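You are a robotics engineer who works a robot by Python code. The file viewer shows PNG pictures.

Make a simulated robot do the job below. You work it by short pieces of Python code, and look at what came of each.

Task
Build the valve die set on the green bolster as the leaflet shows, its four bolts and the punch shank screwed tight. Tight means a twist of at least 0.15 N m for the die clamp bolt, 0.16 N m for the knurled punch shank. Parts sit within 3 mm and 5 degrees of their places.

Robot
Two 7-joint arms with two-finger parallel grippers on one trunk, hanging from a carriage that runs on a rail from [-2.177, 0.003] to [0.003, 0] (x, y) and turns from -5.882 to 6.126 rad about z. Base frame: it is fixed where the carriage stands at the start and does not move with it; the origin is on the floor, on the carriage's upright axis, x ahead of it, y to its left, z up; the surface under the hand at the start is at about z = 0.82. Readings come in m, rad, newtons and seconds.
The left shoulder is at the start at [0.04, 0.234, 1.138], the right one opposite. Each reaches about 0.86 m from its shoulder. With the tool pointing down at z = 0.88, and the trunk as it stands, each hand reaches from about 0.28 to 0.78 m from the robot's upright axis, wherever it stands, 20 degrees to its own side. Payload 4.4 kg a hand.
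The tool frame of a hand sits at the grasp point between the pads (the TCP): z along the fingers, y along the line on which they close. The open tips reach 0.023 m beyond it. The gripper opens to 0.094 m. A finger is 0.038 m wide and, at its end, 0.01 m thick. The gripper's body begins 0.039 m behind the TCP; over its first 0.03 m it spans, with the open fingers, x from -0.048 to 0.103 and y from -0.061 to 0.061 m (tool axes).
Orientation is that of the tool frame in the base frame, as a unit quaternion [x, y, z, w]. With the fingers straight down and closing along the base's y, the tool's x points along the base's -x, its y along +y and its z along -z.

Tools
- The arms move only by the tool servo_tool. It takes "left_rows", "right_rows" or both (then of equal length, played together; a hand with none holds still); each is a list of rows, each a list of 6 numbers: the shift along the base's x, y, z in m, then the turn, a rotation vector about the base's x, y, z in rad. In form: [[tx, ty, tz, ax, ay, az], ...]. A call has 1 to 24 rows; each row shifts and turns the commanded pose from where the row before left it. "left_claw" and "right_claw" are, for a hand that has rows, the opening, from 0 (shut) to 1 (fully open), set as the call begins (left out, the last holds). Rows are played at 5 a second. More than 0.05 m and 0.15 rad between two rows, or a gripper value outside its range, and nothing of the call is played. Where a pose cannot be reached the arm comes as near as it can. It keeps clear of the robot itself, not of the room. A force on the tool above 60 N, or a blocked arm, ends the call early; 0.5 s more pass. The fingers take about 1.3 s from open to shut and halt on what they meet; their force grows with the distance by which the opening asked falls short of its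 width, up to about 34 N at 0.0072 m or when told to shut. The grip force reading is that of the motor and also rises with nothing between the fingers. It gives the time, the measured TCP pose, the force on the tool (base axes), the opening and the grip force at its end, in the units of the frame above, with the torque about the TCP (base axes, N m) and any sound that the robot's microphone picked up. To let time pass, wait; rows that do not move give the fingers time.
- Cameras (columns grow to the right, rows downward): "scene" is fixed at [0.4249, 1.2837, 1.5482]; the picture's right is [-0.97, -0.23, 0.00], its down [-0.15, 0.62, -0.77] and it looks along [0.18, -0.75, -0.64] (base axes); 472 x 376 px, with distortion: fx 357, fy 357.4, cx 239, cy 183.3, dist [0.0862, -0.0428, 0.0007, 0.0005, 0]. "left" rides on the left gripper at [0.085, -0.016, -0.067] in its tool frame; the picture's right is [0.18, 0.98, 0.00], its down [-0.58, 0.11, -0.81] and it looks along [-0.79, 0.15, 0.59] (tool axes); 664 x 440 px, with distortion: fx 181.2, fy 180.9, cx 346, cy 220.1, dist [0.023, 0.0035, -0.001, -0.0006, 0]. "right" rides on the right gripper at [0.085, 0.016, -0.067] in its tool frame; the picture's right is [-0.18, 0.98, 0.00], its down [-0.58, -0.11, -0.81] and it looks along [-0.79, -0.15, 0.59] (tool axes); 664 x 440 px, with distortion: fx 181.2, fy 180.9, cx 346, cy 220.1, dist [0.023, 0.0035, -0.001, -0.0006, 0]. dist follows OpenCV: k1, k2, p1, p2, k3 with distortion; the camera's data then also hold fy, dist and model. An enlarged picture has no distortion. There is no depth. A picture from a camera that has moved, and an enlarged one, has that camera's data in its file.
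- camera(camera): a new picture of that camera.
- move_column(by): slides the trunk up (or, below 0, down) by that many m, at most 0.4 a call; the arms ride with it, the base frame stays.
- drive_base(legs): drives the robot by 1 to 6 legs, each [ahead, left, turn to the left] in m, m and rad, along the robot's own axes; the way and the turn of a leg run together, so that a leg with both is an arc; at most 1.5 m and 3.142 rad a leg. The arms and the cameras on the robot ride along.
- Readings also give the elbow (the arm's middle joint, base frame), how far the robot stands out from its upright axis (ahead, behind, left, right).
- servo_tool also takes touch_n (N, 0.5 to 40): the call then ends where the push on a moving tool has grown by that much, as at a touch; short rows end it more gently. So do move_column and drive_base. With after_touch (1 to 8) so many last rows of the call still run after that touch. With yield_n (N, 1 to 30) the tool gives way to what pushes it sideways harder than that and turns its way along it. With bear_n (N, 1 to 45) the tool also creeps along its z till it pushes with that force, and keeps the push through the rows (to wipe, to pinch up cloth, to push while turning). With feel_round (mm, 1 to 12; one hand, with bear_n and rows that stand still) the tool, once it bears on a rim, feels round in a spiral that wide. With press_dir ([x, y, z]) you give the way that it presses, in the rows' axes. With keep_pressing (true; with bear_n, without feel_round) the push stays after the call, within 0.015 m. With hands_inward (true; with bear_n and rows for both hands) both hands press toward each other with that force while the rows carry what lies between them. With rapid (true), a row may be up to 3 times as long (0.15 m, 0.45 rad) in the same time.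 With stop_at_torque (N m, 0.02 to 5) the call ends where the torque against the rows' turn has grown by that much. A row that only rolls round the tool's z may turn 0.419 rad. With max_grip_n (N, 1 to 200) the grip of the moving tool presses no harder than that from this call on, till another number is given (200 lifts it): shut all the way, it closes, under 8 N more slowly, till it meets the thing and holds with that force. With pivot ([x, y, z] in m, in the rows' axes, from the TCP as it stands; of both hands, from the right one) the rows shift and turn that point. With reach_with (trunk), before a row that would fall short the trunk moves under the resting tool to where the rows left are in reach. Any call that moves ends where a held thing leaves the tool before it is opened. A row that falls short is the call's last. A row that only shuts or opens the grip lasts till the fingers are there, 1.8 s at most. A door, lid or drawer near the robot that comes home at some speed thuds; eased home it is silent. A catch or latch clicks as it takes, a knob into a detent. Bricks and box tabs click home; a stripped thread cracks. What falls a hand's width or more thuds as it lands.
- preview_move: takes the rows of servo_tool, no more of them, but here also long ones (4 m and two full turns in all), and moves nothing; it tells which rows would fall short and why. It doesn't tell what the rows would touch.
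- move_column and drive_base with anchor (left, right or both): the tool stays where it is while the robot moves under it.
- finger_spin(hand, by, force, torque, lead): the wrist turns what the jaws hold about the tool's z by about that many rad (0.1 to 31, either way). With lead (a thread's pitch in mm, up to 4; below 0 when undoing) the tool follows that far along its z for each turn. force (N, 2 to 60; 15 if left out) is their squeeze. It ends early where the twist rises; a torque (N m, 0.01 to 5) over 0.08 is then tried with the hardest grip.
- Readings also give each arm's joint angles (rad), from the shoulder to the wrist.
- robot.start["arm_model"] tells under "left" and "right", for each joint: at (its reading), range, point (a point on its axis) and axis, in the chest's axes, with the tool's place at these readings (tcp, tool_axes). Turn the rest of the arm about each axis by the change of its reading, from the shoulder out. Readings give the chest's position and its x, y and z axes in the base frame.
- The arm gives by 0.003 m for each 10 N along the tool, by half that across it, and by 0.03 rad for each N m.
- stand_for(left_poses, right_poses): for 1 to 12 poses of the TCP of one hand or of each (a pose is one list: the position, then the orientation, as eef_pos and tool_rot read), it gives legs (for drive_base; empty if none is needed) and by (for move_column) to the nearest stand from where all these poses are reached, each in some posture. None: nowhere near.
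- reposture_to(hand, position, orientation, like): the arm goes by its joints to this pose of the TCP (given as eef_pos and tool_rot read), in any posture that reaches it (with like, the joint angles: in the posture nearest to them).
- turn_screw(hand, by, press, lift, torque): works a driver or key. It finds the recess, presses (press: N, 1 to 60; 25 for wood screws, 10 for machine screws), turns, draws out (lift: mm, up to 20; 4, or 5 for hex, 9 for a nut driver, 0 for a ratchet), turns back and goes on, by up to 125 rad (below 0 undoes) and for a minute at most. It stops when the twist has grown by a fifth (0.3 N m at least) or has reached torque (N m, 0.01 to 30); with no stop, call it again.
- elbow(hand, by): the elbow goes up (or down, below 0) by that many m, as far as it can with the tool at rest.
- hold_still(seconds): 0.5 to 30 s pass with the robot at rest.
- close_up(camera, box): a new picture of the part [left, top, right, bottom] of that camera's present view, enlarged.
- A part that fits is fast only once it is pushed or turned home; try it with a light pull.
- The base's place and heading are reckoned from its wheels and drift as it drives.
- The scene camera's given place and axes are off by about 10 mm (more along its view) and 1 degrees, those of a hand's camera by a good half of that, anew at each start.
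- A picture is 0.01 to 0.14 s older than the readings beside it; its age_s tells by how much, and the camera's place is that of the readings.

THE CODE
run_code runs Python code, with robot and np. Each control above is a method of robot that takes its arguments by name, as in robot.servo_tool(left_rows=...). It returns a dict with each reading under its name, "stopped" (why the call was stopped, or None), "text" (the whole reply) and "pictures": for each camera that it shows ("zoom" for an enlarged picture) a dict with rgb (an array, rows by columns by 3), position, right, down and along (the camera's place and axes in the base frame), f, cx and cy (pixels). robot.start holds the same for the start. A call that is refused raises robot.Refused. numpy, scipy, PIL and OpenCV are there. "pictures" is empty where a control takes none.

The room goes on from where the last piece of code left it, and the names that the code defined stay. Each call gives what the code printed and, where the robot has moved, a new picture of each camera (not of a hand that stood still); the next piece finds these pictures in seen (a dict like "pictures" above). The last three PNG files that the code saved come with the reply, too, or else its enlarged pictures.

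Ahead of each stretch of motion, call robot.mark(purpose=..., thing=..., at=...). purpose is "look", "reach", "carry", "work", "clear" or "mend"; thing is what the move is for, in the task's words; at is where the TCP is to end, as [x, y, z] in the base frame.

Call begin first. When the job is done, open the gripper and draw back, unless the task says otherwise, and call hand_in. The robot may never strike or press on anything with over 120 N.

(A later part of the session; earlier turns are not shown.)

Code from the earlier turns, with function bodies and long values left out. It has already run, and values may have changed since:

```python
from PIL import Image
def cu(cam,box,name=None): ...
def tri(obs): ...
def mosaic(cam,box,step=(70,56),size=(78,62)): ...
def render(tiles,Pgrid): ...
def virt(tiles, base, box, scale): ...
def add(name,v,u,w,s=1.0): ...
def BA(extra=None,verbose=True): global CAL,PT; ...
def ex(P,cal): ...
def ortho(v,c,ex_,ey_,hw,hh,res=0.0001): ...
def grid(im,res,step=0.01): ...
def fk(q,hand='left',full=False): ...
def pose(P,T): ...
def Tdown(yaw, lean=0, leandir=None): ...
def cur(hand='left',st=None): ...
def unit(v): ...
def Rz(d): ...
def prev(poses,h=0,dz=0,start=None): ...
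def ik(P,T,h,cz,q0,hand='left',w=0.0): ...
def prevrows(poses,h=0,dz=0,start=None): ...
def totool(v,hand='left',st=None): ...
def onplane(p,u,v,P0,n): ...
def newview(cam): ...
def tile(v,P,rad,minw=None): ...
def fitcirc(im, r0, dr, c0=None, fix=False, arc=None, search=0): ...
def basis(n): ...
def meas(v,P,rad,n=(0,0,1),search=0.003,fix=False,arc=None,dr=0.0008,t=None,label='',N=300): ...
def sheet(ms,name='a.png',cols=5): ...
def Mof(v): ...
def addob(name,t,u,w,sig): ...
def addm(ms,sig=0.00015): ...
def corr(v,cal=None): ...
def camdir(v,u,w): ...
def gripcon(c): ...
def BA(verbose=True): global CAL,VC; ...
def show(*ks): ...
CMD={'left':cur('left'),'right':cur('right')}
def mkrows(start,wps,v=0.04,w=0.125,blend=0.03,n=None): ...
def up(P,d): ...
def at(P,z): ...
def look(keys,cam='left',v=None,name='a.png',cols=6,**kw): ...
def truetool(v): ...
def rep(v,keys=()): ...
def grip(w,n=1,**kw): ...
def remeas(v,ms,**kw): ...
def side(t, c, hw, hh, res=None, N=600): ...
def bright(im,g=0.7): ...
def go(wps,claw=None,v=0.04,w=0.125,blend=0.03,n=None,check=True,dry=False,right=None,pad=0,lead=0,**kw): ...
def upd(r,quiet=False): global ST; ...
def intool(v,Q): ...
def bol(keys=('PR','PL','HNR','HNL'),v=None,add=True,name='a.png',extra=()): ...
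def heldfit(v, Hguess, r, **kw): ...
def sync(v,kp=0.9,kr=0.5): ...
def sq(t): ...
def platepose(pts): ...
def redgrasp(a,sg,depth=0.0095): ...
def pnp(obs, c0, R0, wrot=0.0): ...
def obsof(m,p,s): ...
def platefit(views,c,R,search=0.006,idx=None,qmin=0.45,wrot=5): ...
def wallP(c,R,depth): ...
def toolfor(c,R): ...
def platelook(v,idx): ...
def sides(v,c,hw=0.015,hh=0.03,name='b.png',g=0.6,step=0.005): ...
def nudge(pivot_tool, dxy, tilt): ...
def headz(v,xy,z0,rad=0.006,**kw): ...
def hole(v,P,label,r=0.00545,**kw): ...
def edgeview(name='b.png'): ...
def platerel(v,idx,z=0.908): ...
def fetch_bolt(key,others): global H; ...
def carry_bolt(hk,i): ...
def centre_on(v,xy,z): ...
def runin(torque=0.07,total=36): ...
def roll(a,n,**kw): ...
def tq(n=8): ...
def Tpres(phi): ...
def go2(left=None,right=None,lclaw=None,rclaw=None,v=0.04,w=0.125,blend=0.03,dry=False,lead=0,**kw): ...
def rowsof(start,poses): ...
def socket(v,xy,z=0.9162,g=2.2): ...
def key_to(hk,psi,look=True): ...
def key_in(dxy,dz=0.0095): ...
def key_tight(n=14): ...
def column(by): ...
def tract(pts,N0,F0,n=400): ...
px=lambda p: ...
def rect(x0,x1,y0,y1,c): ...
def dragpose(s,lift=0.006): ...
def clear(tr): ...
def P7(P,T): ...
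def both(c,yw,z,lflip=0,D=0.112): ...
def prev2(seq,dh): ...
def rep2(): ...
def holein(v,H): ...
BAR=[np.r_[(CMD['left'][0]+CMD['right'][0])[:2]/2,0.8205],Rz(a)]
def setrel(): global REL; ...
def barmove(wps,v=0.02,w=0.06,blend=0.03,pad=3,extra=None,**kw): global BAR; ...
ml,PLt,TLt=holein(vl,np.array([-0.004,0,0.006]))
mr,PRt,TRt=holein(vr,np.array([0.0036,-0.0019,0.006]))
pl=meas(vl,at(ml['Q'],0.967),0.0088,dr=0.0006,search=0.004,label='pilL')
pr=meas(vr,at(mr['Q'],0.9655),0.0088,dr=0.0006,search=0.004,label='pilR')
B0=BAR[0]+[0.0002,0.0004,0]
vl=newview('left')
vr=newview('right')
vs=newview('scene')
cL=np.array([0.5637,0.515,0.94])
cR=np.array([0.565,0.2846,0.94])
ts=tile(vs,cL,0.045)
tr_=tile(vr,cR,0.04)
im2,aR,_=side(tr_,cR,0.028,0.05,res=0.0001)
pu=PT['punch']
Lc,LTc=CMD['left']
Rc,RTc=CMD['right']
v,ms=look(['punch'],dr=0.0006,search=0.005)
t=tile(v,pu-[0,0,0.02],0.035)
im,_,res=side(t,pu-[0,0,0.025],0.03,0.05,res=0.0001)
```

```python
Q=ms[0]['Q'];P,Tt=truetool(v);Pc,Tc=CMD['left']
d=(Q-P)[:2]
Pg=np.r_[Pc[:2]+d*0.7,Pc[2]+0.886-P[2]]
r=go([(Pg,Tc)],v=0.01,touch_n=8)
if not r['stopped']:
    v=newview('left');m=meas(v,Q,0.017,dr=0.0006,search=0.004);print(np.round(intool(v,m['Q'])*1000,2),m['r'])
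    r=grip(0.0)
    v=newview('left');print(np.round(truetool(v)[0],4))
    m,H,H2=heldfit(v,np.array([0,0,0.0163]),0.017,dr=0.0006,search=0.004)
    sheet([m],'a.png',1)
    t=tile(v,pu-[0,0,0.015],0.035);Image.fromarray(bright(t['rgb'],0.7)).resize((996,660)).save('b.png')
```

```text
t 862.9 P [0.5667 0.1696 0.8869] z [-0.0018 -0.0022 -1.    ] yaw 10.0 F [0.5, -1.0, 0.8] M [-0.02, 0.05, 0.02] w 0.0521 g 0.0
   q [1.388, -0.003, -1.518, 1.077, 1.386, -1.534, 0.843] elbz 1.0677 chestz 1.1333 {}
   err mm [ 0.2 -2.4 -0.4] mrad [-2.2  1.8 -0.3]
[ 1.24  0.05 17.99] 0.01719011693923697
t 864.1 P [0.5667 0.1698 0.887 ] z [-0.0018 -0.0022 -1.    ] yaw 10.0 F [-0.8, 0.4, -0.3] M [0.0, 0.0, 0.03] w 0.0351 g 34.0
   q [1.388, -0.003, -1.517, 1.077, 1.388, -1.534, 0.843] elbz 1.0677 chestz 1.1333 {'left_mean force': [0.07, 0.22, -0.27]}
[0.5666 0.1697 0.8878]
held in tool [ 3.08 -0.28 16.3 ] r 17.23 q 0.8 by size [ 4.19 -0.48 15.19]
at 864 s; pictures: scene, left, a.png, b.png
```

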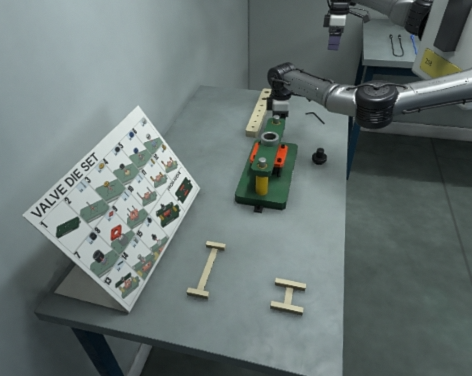

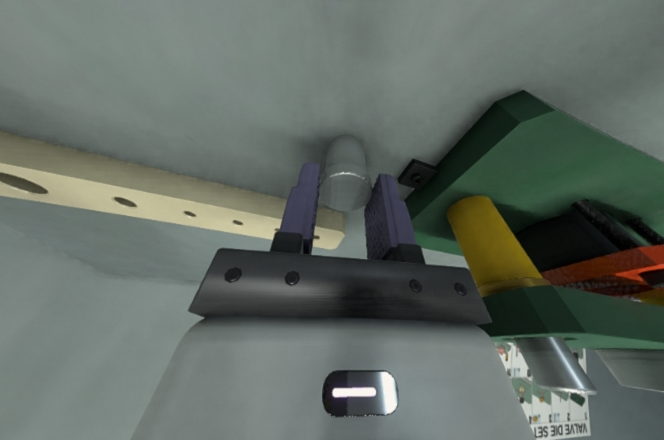

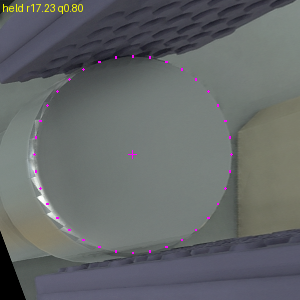

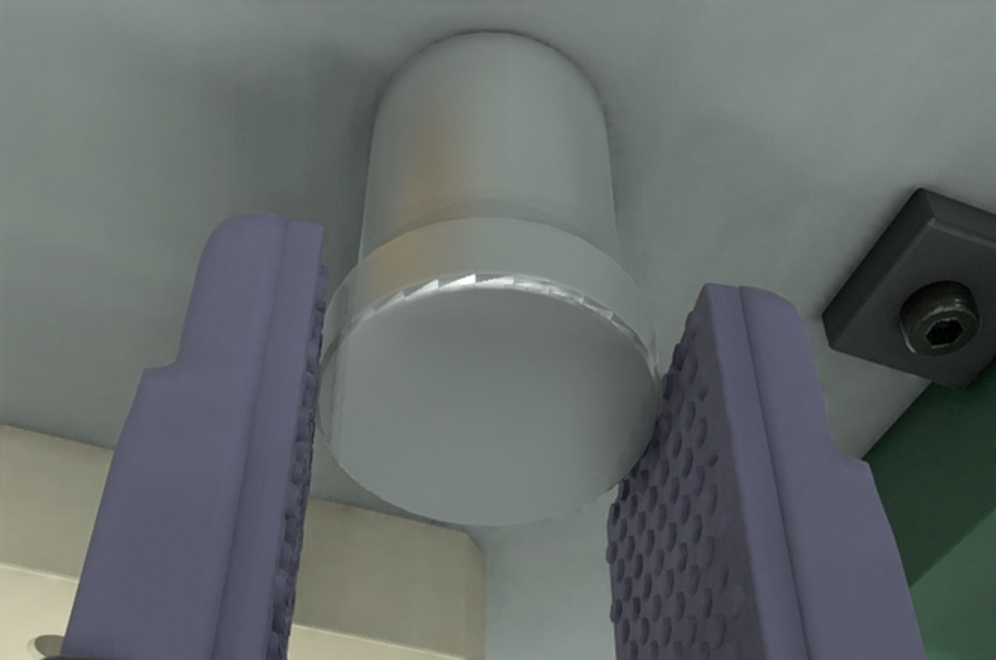

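```python
T=Tdown(10);Cc=np.array([0.5645,0.3995,0])-T@np.array([0.0018,0,0])
robot.mark(purpose='carry',thing='punch into the boss of the green bar',at=[Cc[0],Cc[1],0.99])
P0,T0=CMD['left']
r=go([(at(P0,1.048),T),(at(Cc,1.048),T),(at(Cc,1.037),T)],v=0.03,blend=0.03,pad=2)
print(r.get('left_mean force'))
v=newview('left');print(np.round(truetool(v)[0],4))
PT['boss']=np.array([0.5637,0.40,0.9647])
m,H,H2=heldfit(v,np.array([0.002,0,0.0175]),0.017,dr=0.0006,search=0.004)
mb=meas(v,PT['boss'],0.0252,dr=0.0006,search=0.004,label='boss');print(mb['Q'],mb['r'],mb['q']);sheet([m,mb],'a.png',2)
t,t2,a1,a2=sides(v,np.array([0.5637,0.4,0.975]),hh=0.045,hw=0.03)
```

```text
t 867.7 P [0.5669 0.398  1.0368] z [ 0.0003 -0.004  -1.    ] yaw 9.9 F [0.4, 0.8, -3.1] M [0.0, -0.01, 0.02] w 0.0351 g 33.7
   q [1.592, 0.3, -1.401, 0.977, 1.491, -1.728, 0.436] elbz 1.1488 chestz 1.1372 {'left_mean force': [0.0, -0.23, -3.24]}
   err mm [ 0.6 -1.8 -0.2] mrad [-4.  -0.3 -2.3]
[0.0, -0.23, -3.24]
[0.5655 0.3985 1.036 ]
held in tool [ 1.86 -0.   17.5 ] r 17.43 q 0.7 by size [ 4.   -0.37 15.36]
[0.5634 0.3992 0.9647] 0.02552192560110899 0.475
axes [-0.9893 -0.1461  0.    ] [ 0.3536 -0.9354  0.    ]
at 868 s; pictures: scene, left, a.png, b.png
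```

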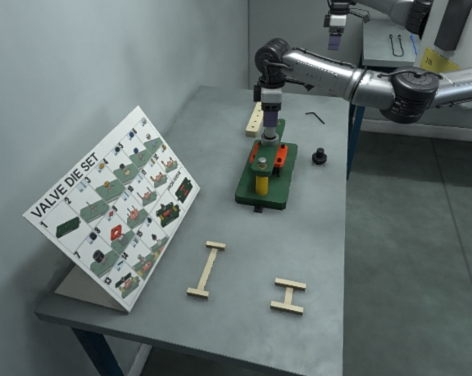

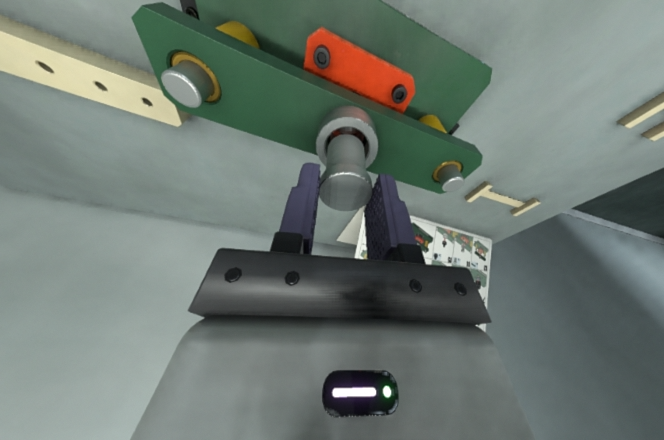

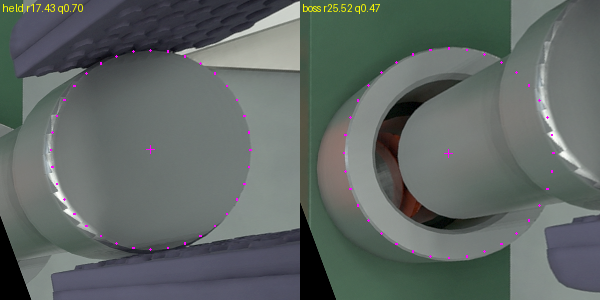

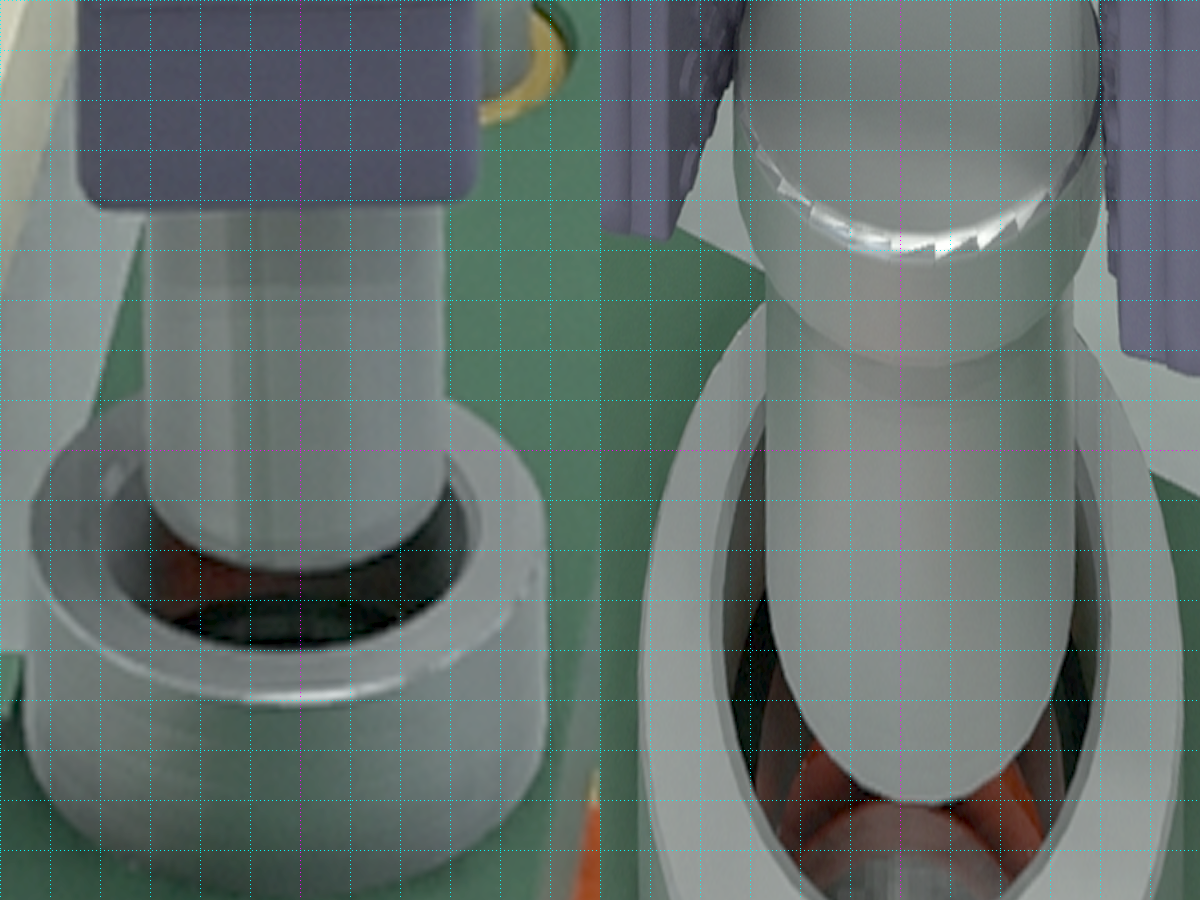

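```python
Pn,Tn=nudge([0,0,0.06],[+0.0004,+0.0008],[0,0,0])
r=go([(up(Pn,-0.003),Tn),(at(Pn,0.9902),Tn)],v=0.005,blend=0.001,touch_n=5,pad=2)
v=newview('left');print(np.round(truetool(v)[0],4))
t,t2,a1,a2=sides(v,np.array([0.5637,0.4,0.96]),hh=0.04,hw=0.03)
```

```text
t 870.5 P [0.5662 0.399  0.9896] z [ 0.0002 -0.002  -1.    ] yaw 10.0 F [0.1, 0.8, -2.9] M [-0.01, 0.01, -0.02] w 0.0351 g 34.2
   q [1.522, 0.309, -1.408, 0.991, 1.452, -1.667, 0.438] elbz 1.1248 chestz 1.1372 {'left_mean force': [0.34, -0.05, -3.11]}
   err mm [-0.5 -1.6 -0.6] mrad [-2.  -0.2 -0.3]
[0.5654 0.3999 0.9899]
axes [-0.9893 -0.1461  0.    ] [ 0.3413 -0.94    0.    ]
at 871 s; pictures: scene, left, b.png
```

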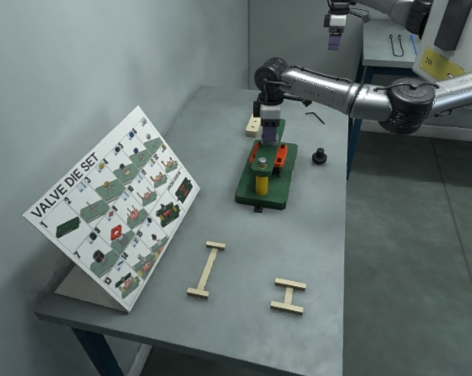

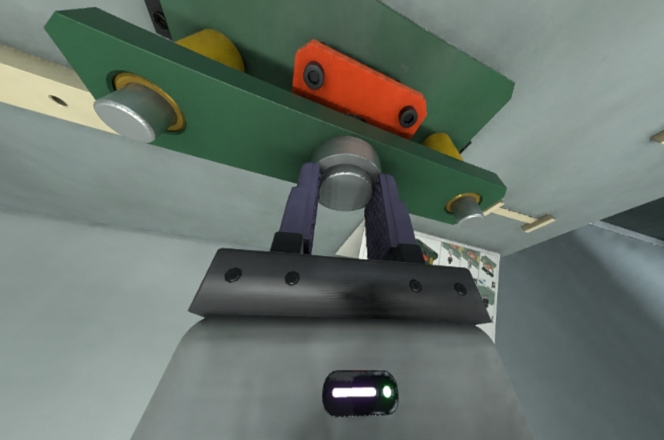

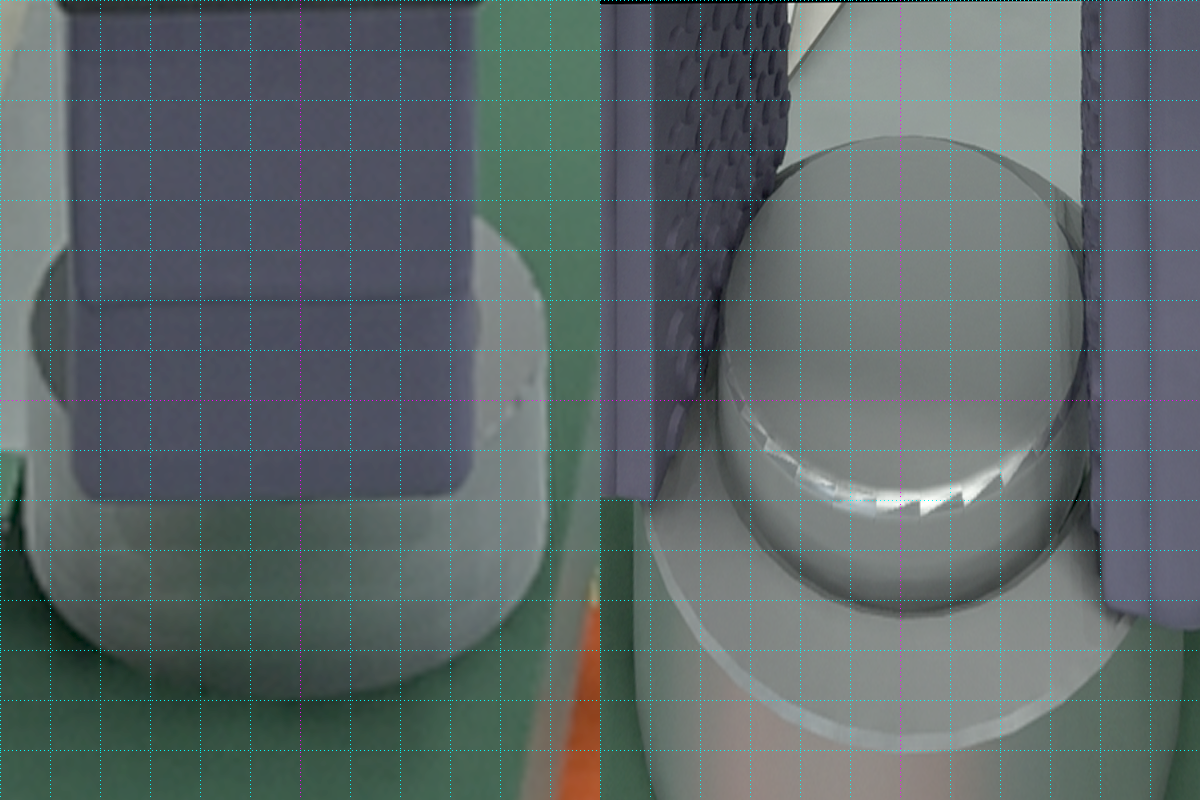

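```python
robot.mark(purpose='clear',thing='punch',at=[0.56,0.398,1.03])
P0,T0=CMD['left']
r=go([(at(P0,1.015),T0),(P0+[-0.012,-0.006,0.045],T0)],claw=0.066,lead=3,v=0.02,blend=0.01)
print([l for l in r['text'].split('\n') if not l.startswith(('left','right','chest'))])
v=newview('left');vs=newview('scene')
t=tile(v,np.array([0.5637,0.4,0.955]),0.035);Image.fromarray(bright(t['rgb'],0.7)).resize((996,660)).save('a.png')
sh=PT['shank']
t=tile(v,sh-[0,0,0.024],0.04);ts=tile(vs,sh-[0,0,0.024],0.04)
im,_,res=side(t,sh-[0,0,0.024],0.03,0.05,res=0.0001);im2,_,res=side(ts,sh-[0,0,0.024],0.03,0.05,res=0.0001)
Image.fromarray(np.hstack([grid(bright(im2,0.5),res,0.005),grid(bright(im,0.5),res,0.005)])).save('b.png')
print(corr(v)['position'])
```

```text
t 873.2 P [0.5546 0.3932 1.0371] z [ 0.0022 -0.0018 -1.    ] yaw 10.0 F [0.6, -0.5, 1.1] M [-0.02, 0.0, 0.0] w 0.0662 g 0.0
   q [1.604, 0.335, -1.433, 1.058, 1.525, -1.714, 0.483] elbz 1.154 chestz 1.1359 {}
   err mm [-0.1 -1.4  1.9] mrad [-1.8 -2.2 -0.3]
['clock: 873.2', 'trunk travel left (down, up): [-0.271, 0.499]', 'robot x, y, heading: [-0.0005, -0.003, 0.413]', 'stands out: [0.721, 0.094, 0.405, 0.655]']
[0.4702 0.364  1.1044]
at 873 s; pictures: scene, left, a.png, b.png
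```

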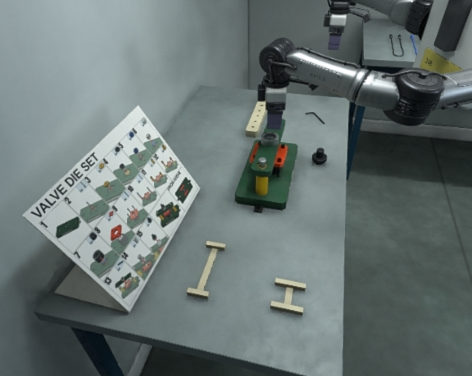

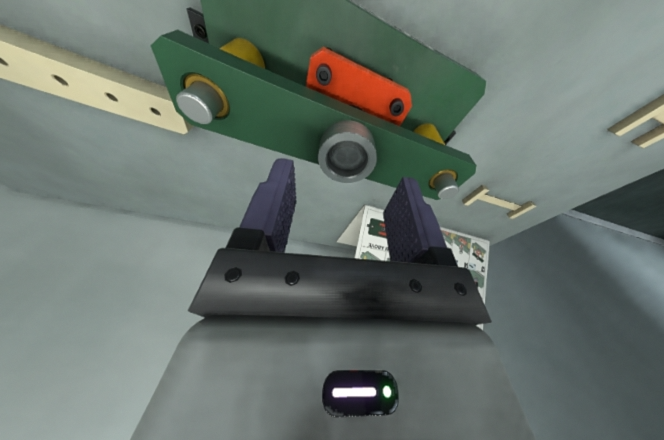

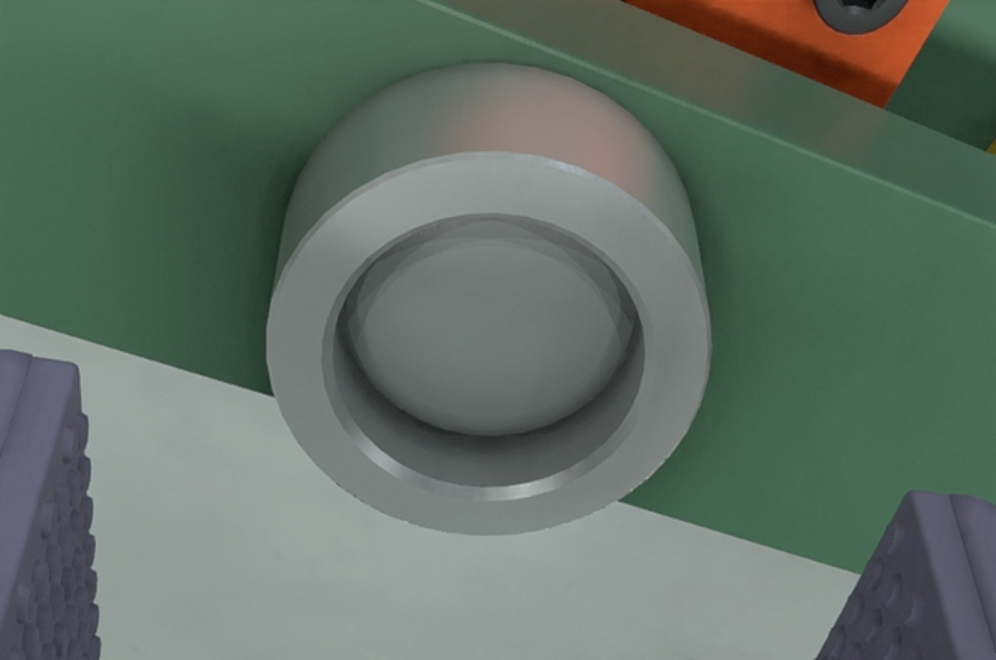

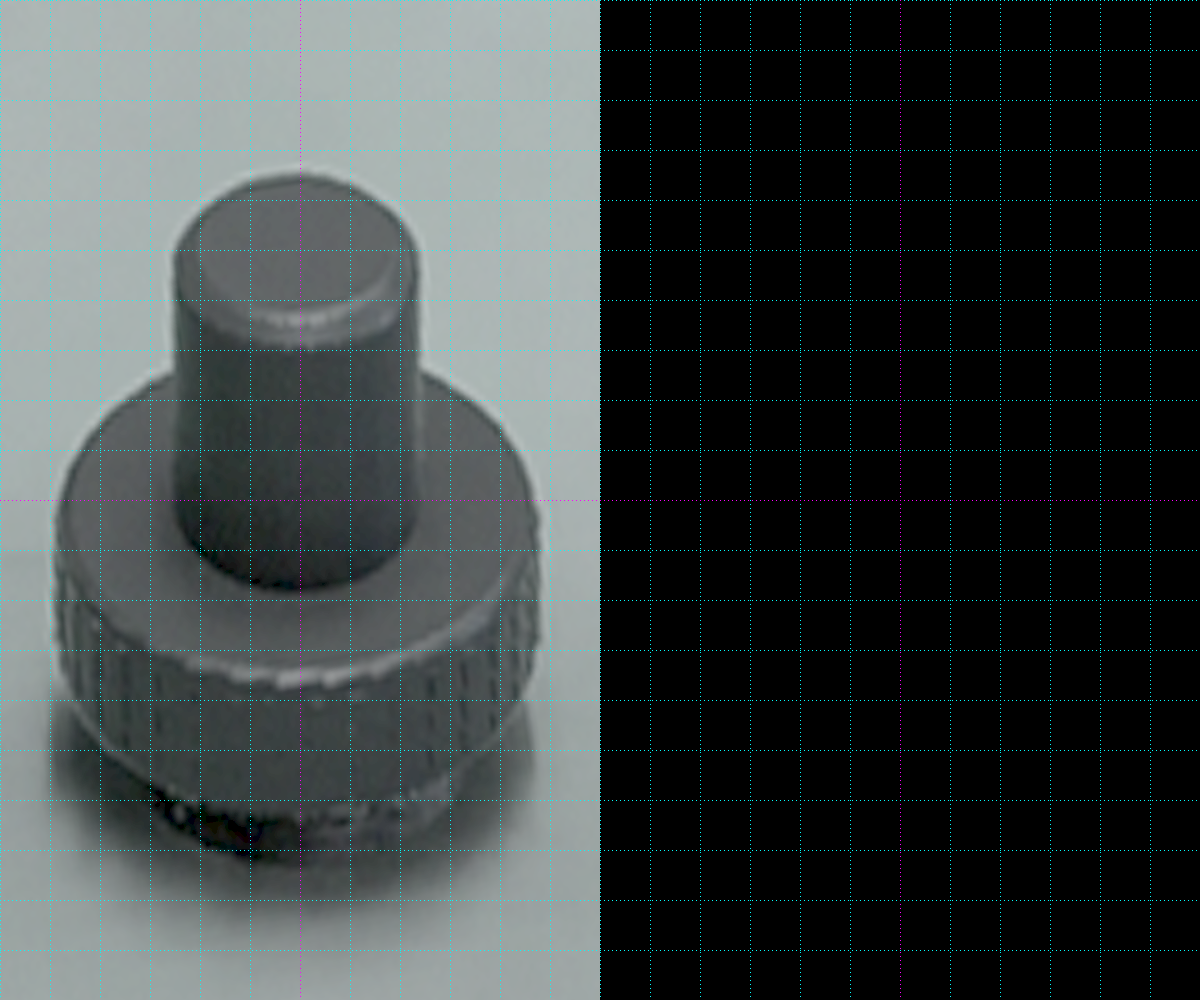

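```python
mb=meas(v,PT['boss'],0.0255,dr=0.0006,search=0.004,label='boss');print(mb['Q'],mb['r'],mb['q'])
c=corr(v)['position'];dirv=unit(np.r_[(mb['Q']-c)[:2],0]);lat=np.cross([0,0,1],dirv)
im=ortho(corr(mb['t']),mb['Q'],lat,dirv,0.028,0.028,0.0000625)
print('horiz',np.linalg.norm((mb['Q']-c)[:2]),'vert',c[2]-mb['Q'][2])
Image.fromarray(grid(bright(im,0.8),0.0000625,0.005)).save('a.png')
z=cu('scene',[95,215,180,283]);z2=cu('scene',[140,170,215,230])
Image.fromarray(np.hstack([bright(z['rgb'],0.8),bright(z2['rgb'],0.8)])).resize((1700,677),Image.LANCZOS).save('b.png')
```

```text
[0.5635 0.3985 0.9647] 0.0260604415125225 0.9666666666666667
horiz 0.09941996102310353 vert 0.1396546938578348
at 873 s; pictures: a.png, b.png
```

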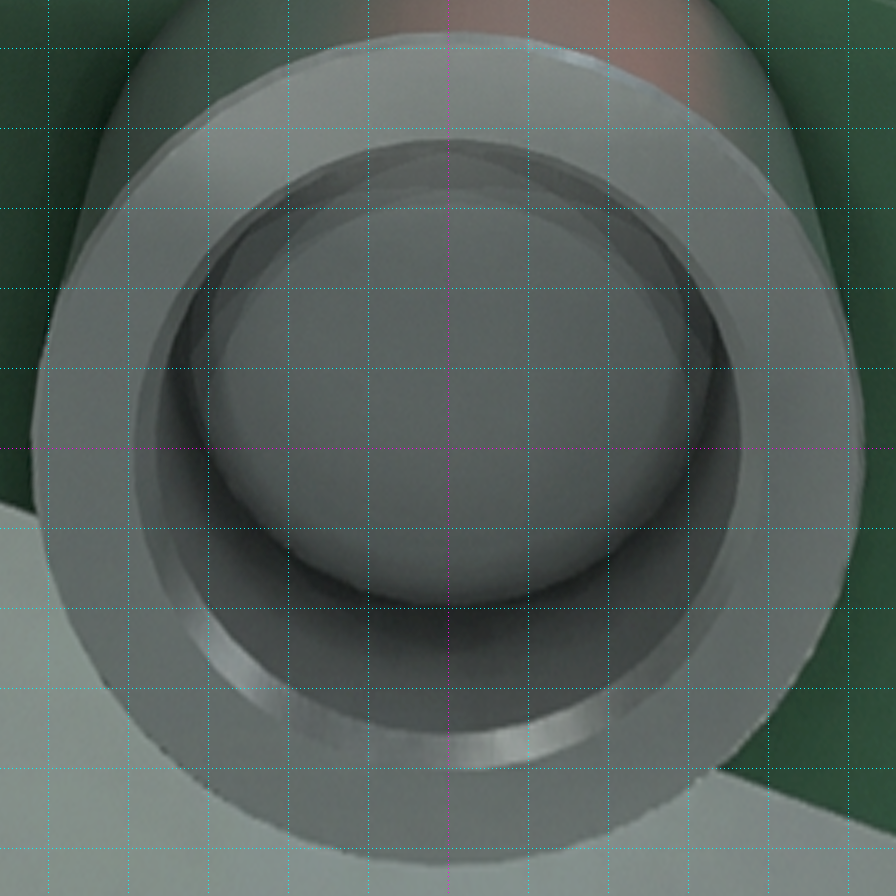

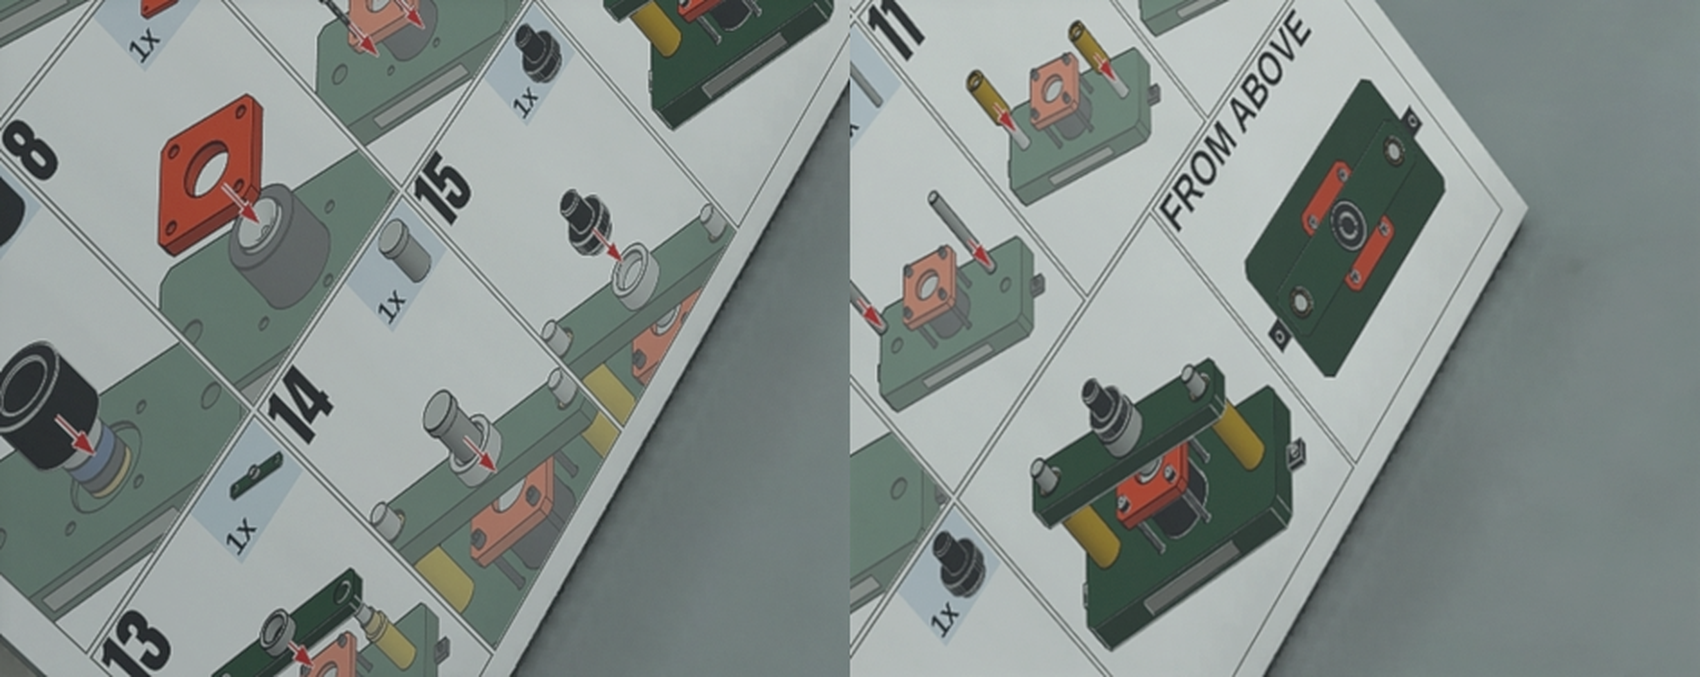

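```python
PT['boss']=np.array([0.5635,0.399,0.9647])
sh=PT['shank'];T=Tdown(10)
robot.mark(purpose='reach',thing='knurled punch shank',at=[sh[0],sh[1],0.8575])
r=go([(np.array([0.47,0.335,1.02]),T),(at(sh,0.97),T),(at(sh,0.905),T)],v=0.03,blend=0.03)
v=newview('left');print(truetool(v)[0])
m1=meas(v,at(sh,0.8707),0.0101,dr=0.0006,search=0.005,label='stub');m2=meas(v,at(sh,0.8445),0.023,dr=0.0006,search=0.005,label='knurl')
for m in(m1,m2): print(m['name'],np.round(m['Q'],4),round(m['r']*1000,2),round(m['q'],2))
sheet([m1,m2],'a.png',2)
t=tile(v,sh-[0,0,0.03],0.04);im,_,res=side(t,at(m1['Q'],0.83),0.03,0.05,res=0.0001);Image.fromarray(grid(bright(im,0.5),res,0.005)).save('b.png');print(corr(v)['position'])
```

```text
t 875.7 P [0.4133 0.2953 0.905 ] z [ 0.0002 -0.002  -1.    ] yaw 10.1 F [0.0, 0.4, 0.0] M [0.02, 0.01, 0.0] w 0.0662 g 0.0
   q [1.388, 0.56, -1.508, 1.827, 1.412, -1.576, 1.026] elbz 1.0696 chestz 1.1281 {}
   err mm [ 0. -1.  0.] mrad [-2.  -0.2  1.7]
[0.4128 0.2958 0.9049]
stub [0.412  0.296  0.8707] 10.43 0.9
knurl [0.4123 0.296  0.8445] 23.11 0.72
[0.3288 0.2662 0.9736]
at 876 s; pictures: scene, left, a.png, b.png
```

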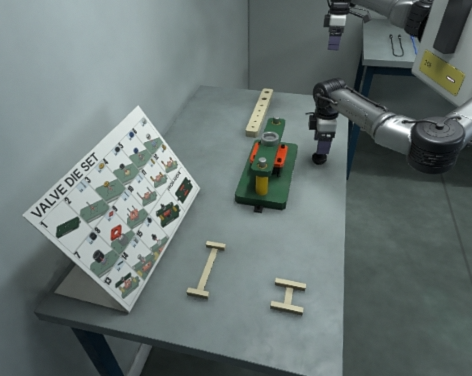

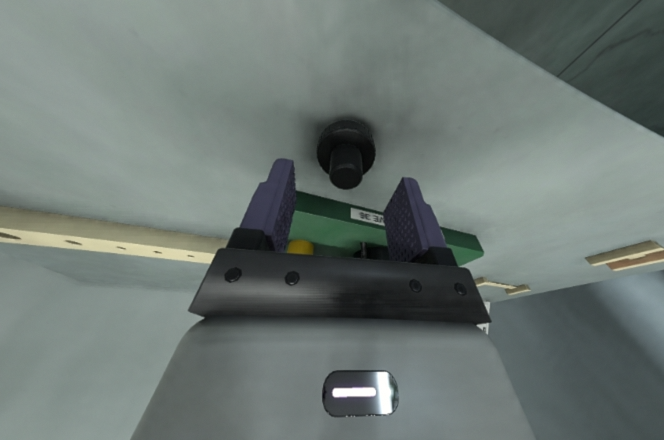

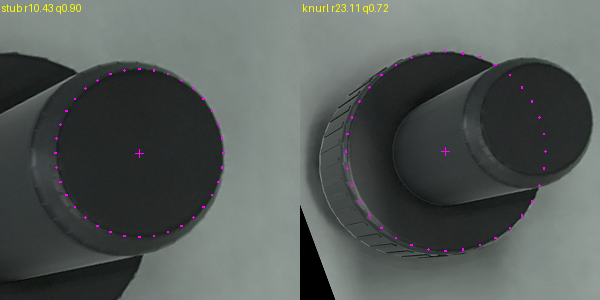

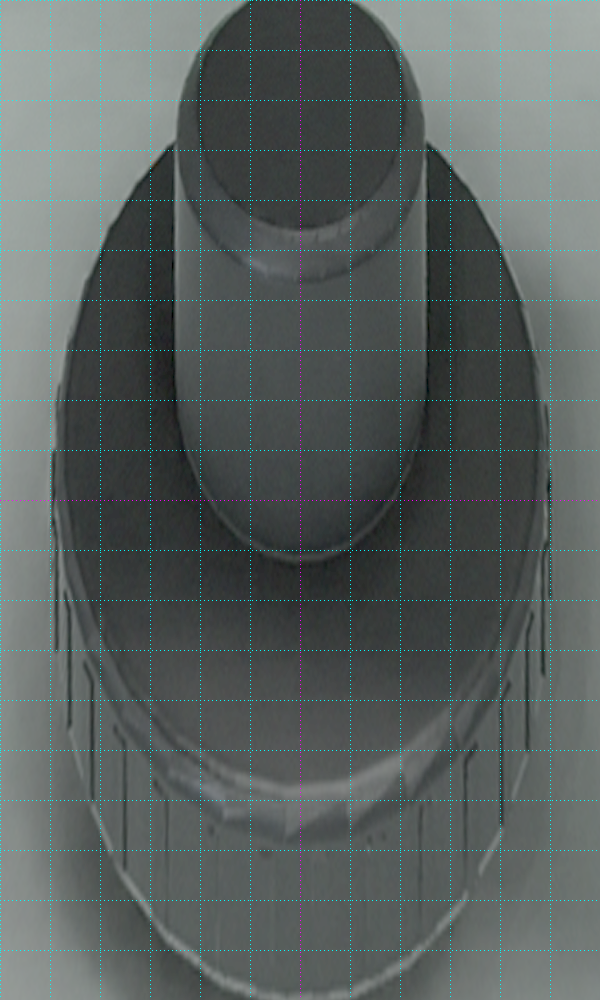

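```python
Q=(m1['Q']+m2['Q'])/2;P,Tt=truetool(v);Pc,Tc=CMD['left']
d=(Q-P)[:2]
r=go([(np.r_[Pc[:2]+d*0.7,Pc[2]+0.8573-P[2]],Tc)],v=0.012,touch_n=8)
v=newview('left');m=meas(v,at(Q,0.8445),0.023,dr=0.0006,search=0.004);ms_=meas(v,at(Q,0.8707),0.0102,dr=0.0006,search=0.004)
print(np.round(intool(v,m['Q'])*1000,2),m['r'],m['q'],np.round(intool(v,ms_['Q'])*1000,2),ms_['r'],ms_['q'],truetool(v)[0]);sheet([m,ms_],'a.png',2)
```

```text
t 878.2 P [0.4121 0.295  0.8568] z [-0.0018 -0.0022 -1.    ] yaw 10.0 F [0.3, 0.2, -0.2] M [-0.02, 0.03, -0.03] w 0.0662 g 0.1
   q [1.312, 0.553, -1.541, 1.796, 1.335, -1.515, 1.009] elbz 1.0457 chestz 1.1281 {}
   err mm [-0.7 -1.5 -0.6] mrad [-2.2  1.8 -0.3]
[ 0.63  0.12 12.77] 0.02291444922131246 0.6916666666666667 [  1.71   0.17 -13.43] 0.01007004032781441 0.6333333333333333 [0.412  0.2967 0.8573]
at 878 s; pictures: scene, left, a.png
```

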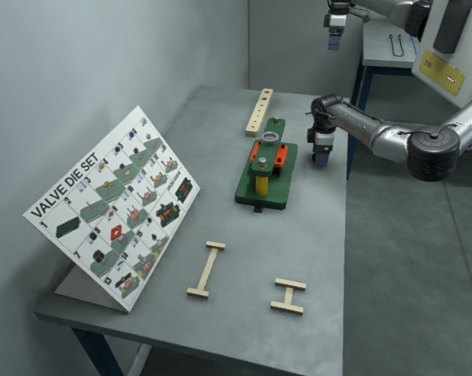

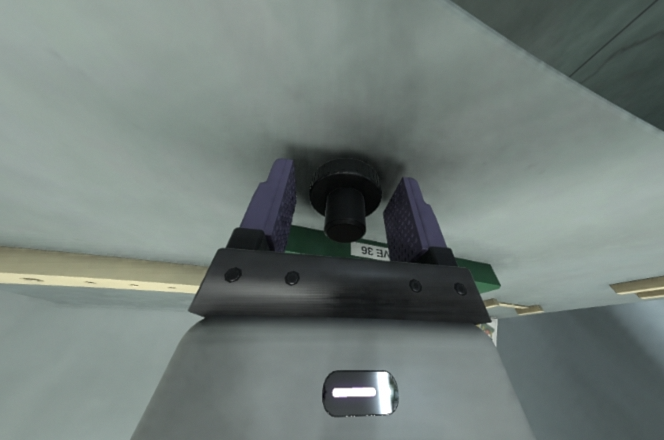

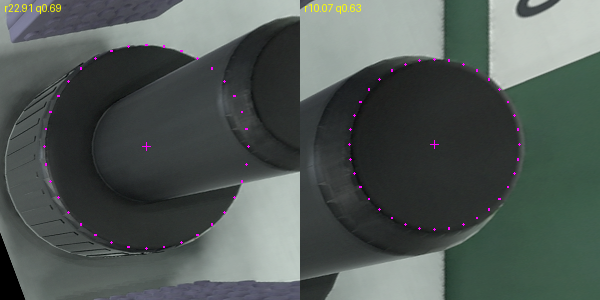

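```python
r=grip(0.0)
Cc=np.array([0.5642,0.3993,0])
robot.mark(purpose='carry',thing='knurled punch shank into the boss',at=[Cc[0],Cc[1],0.999])
P0,T0=CMD['left'];T=Tdown(140)
r=go([(at(P0,0.90),Tdown(18)),(at(P0,1.02)+[0.02,0.015,0],Tdown(65)),(at(Cc,1.022),Tdown(135)),(at(Cc,1.009),T)],v=0.04,w=0.14,blend=0.03,pad=2)
v=newview('left');print(np.round(truetool(v)[0],4))
m,H,H2=heldfit(v,np.array([0.0005,0,0.0128]),0.023,dr=0.0006,search=0.004)
mb=meas(v,PT['boss'],0.026,dr=0.0006,search=0.004,label='boss');print(mb['Q'],mb['r'],mb['q']);sheet([m,mb],'a.png',2)
t,t2,a1,a2=sides(v,np.array([0.5637,0.4,0.97]),hh=0.045,hw=0.03,g=0.5)
```

```text
t 879.4 P [0.412  0.295  0.8566] z [-0.0018 -0.0022 -1.    ] yaw 10.1 F [-0.1, -0.1, 0.2] M [0.03, -0.01, 0.04] w 0.0469 g 33.8
   q [1.312, 0.553, -1.541, 1.796, 1.335, -1.515, 1.009] elbz 1.0457 chestz 1.1281 {'left_mean force': [-0.1, -0.03, 0.05]}
t 883.9 P [0.5648 0.3976 1.0086] z [ 0.0051  0.0024 -1.    ] yaw 140.0 F [0.2, 0.0, -3.5] M [-0.01, 0.0, 0.01] w 0.0469 g 33.4
   q [1.552, 0.312, -1.386, 1.011, 1.454, -1.709, 2.723] elbz 1.1259 chestz 1.1296 {'left_mean force': [0.61, -0.12, -3.48]}
   err mm [ 0.6 -1.7 -0.4] mrad [ 2.4 -5.1  0.2]
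[0.563  0.3979 1.0092]
held in tool [ 0.47 -0.67 12.8 ] r 22.76 q 0.6 by size [-0.44 -0.52 13.64]
[0.5634 0.3987 0.9647] 0.025876199416066687 0.6166666666666667
axes [-0.9893 -0.1461  0.    ] [0.5294 0.8484 0.    ]
at 884 s; pictures: scene, left, a.png, b.png
```

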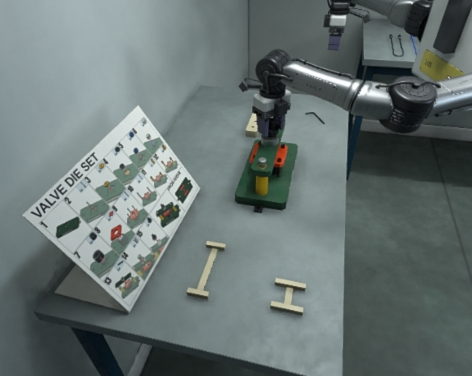

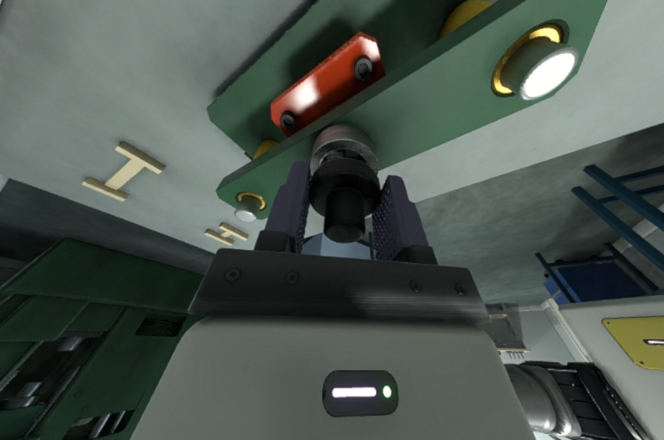

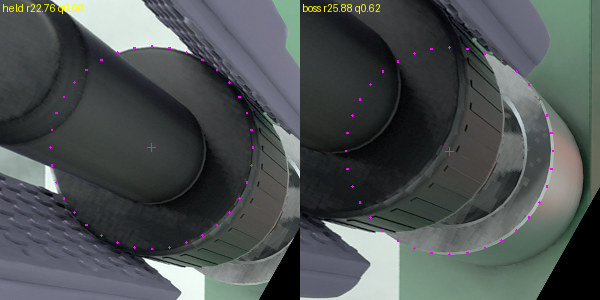

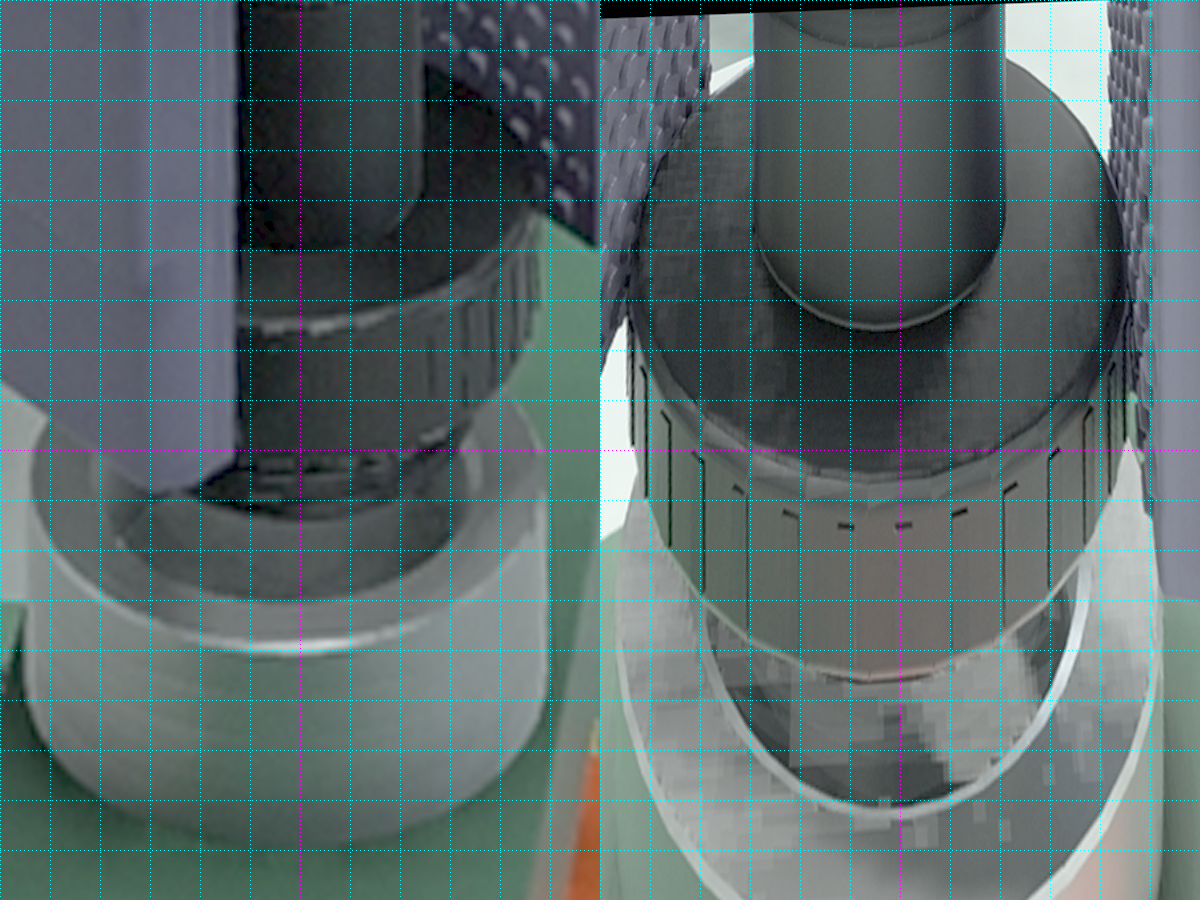

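```python
im,_,res=side(t,np.array([0.5637,0.4,0.966]),0.022,0.008,res=0.00004);Image.fromarray(bright(im,0.4)).save('a.png')
Pn,Tn=nudge([0,0,0.036],[+0.0010,+0.0003],[0,0,0])
r=go([(up(Pn,-0.002),Tn),(at(Pn,0.992),Tn)],v=0.002,blend=0.001,touch_n=5,pad=2)
v=newview('left');print(np.round(truetool(v)[0],4))
t,t2,a1,a2=sides(v,np.array([0.5637,0.4,0.97]),hh=0.04,hw=0.03,g=0.5)
```

```text
t 886.0 P [0.5647 0.3975 1.0001] z [ 0.0026  0.0012 -1.    ] yaw 140.0 F [-2.5, 0.5, -2.8] M [0.01, 0.02, 0.03] w 0.0469 g 33.5
   q [1.538, 0.309, -1.386, 1.002, 1.445, -1.698, 2.716] elbz 1.122 chestz 1.1296 {'stopped in row 8 (left hand)': "the force on the tool changed by as much as was asked; the commanded pose now lies on the row's line, as far along as the tool got"}
STOPPED stopped in row 8 (left hand): the force on the tool changed by as much as was asked; the commanded pose now lies on the row's line, as far along as the tool got
[0.565  0.3981 1.0003]
axes [-0.9893 -0.1461  0.    ] [0.5179 0.8554 0.    ]
at 886 s; pictures: scene, left, a.png, b.png
```

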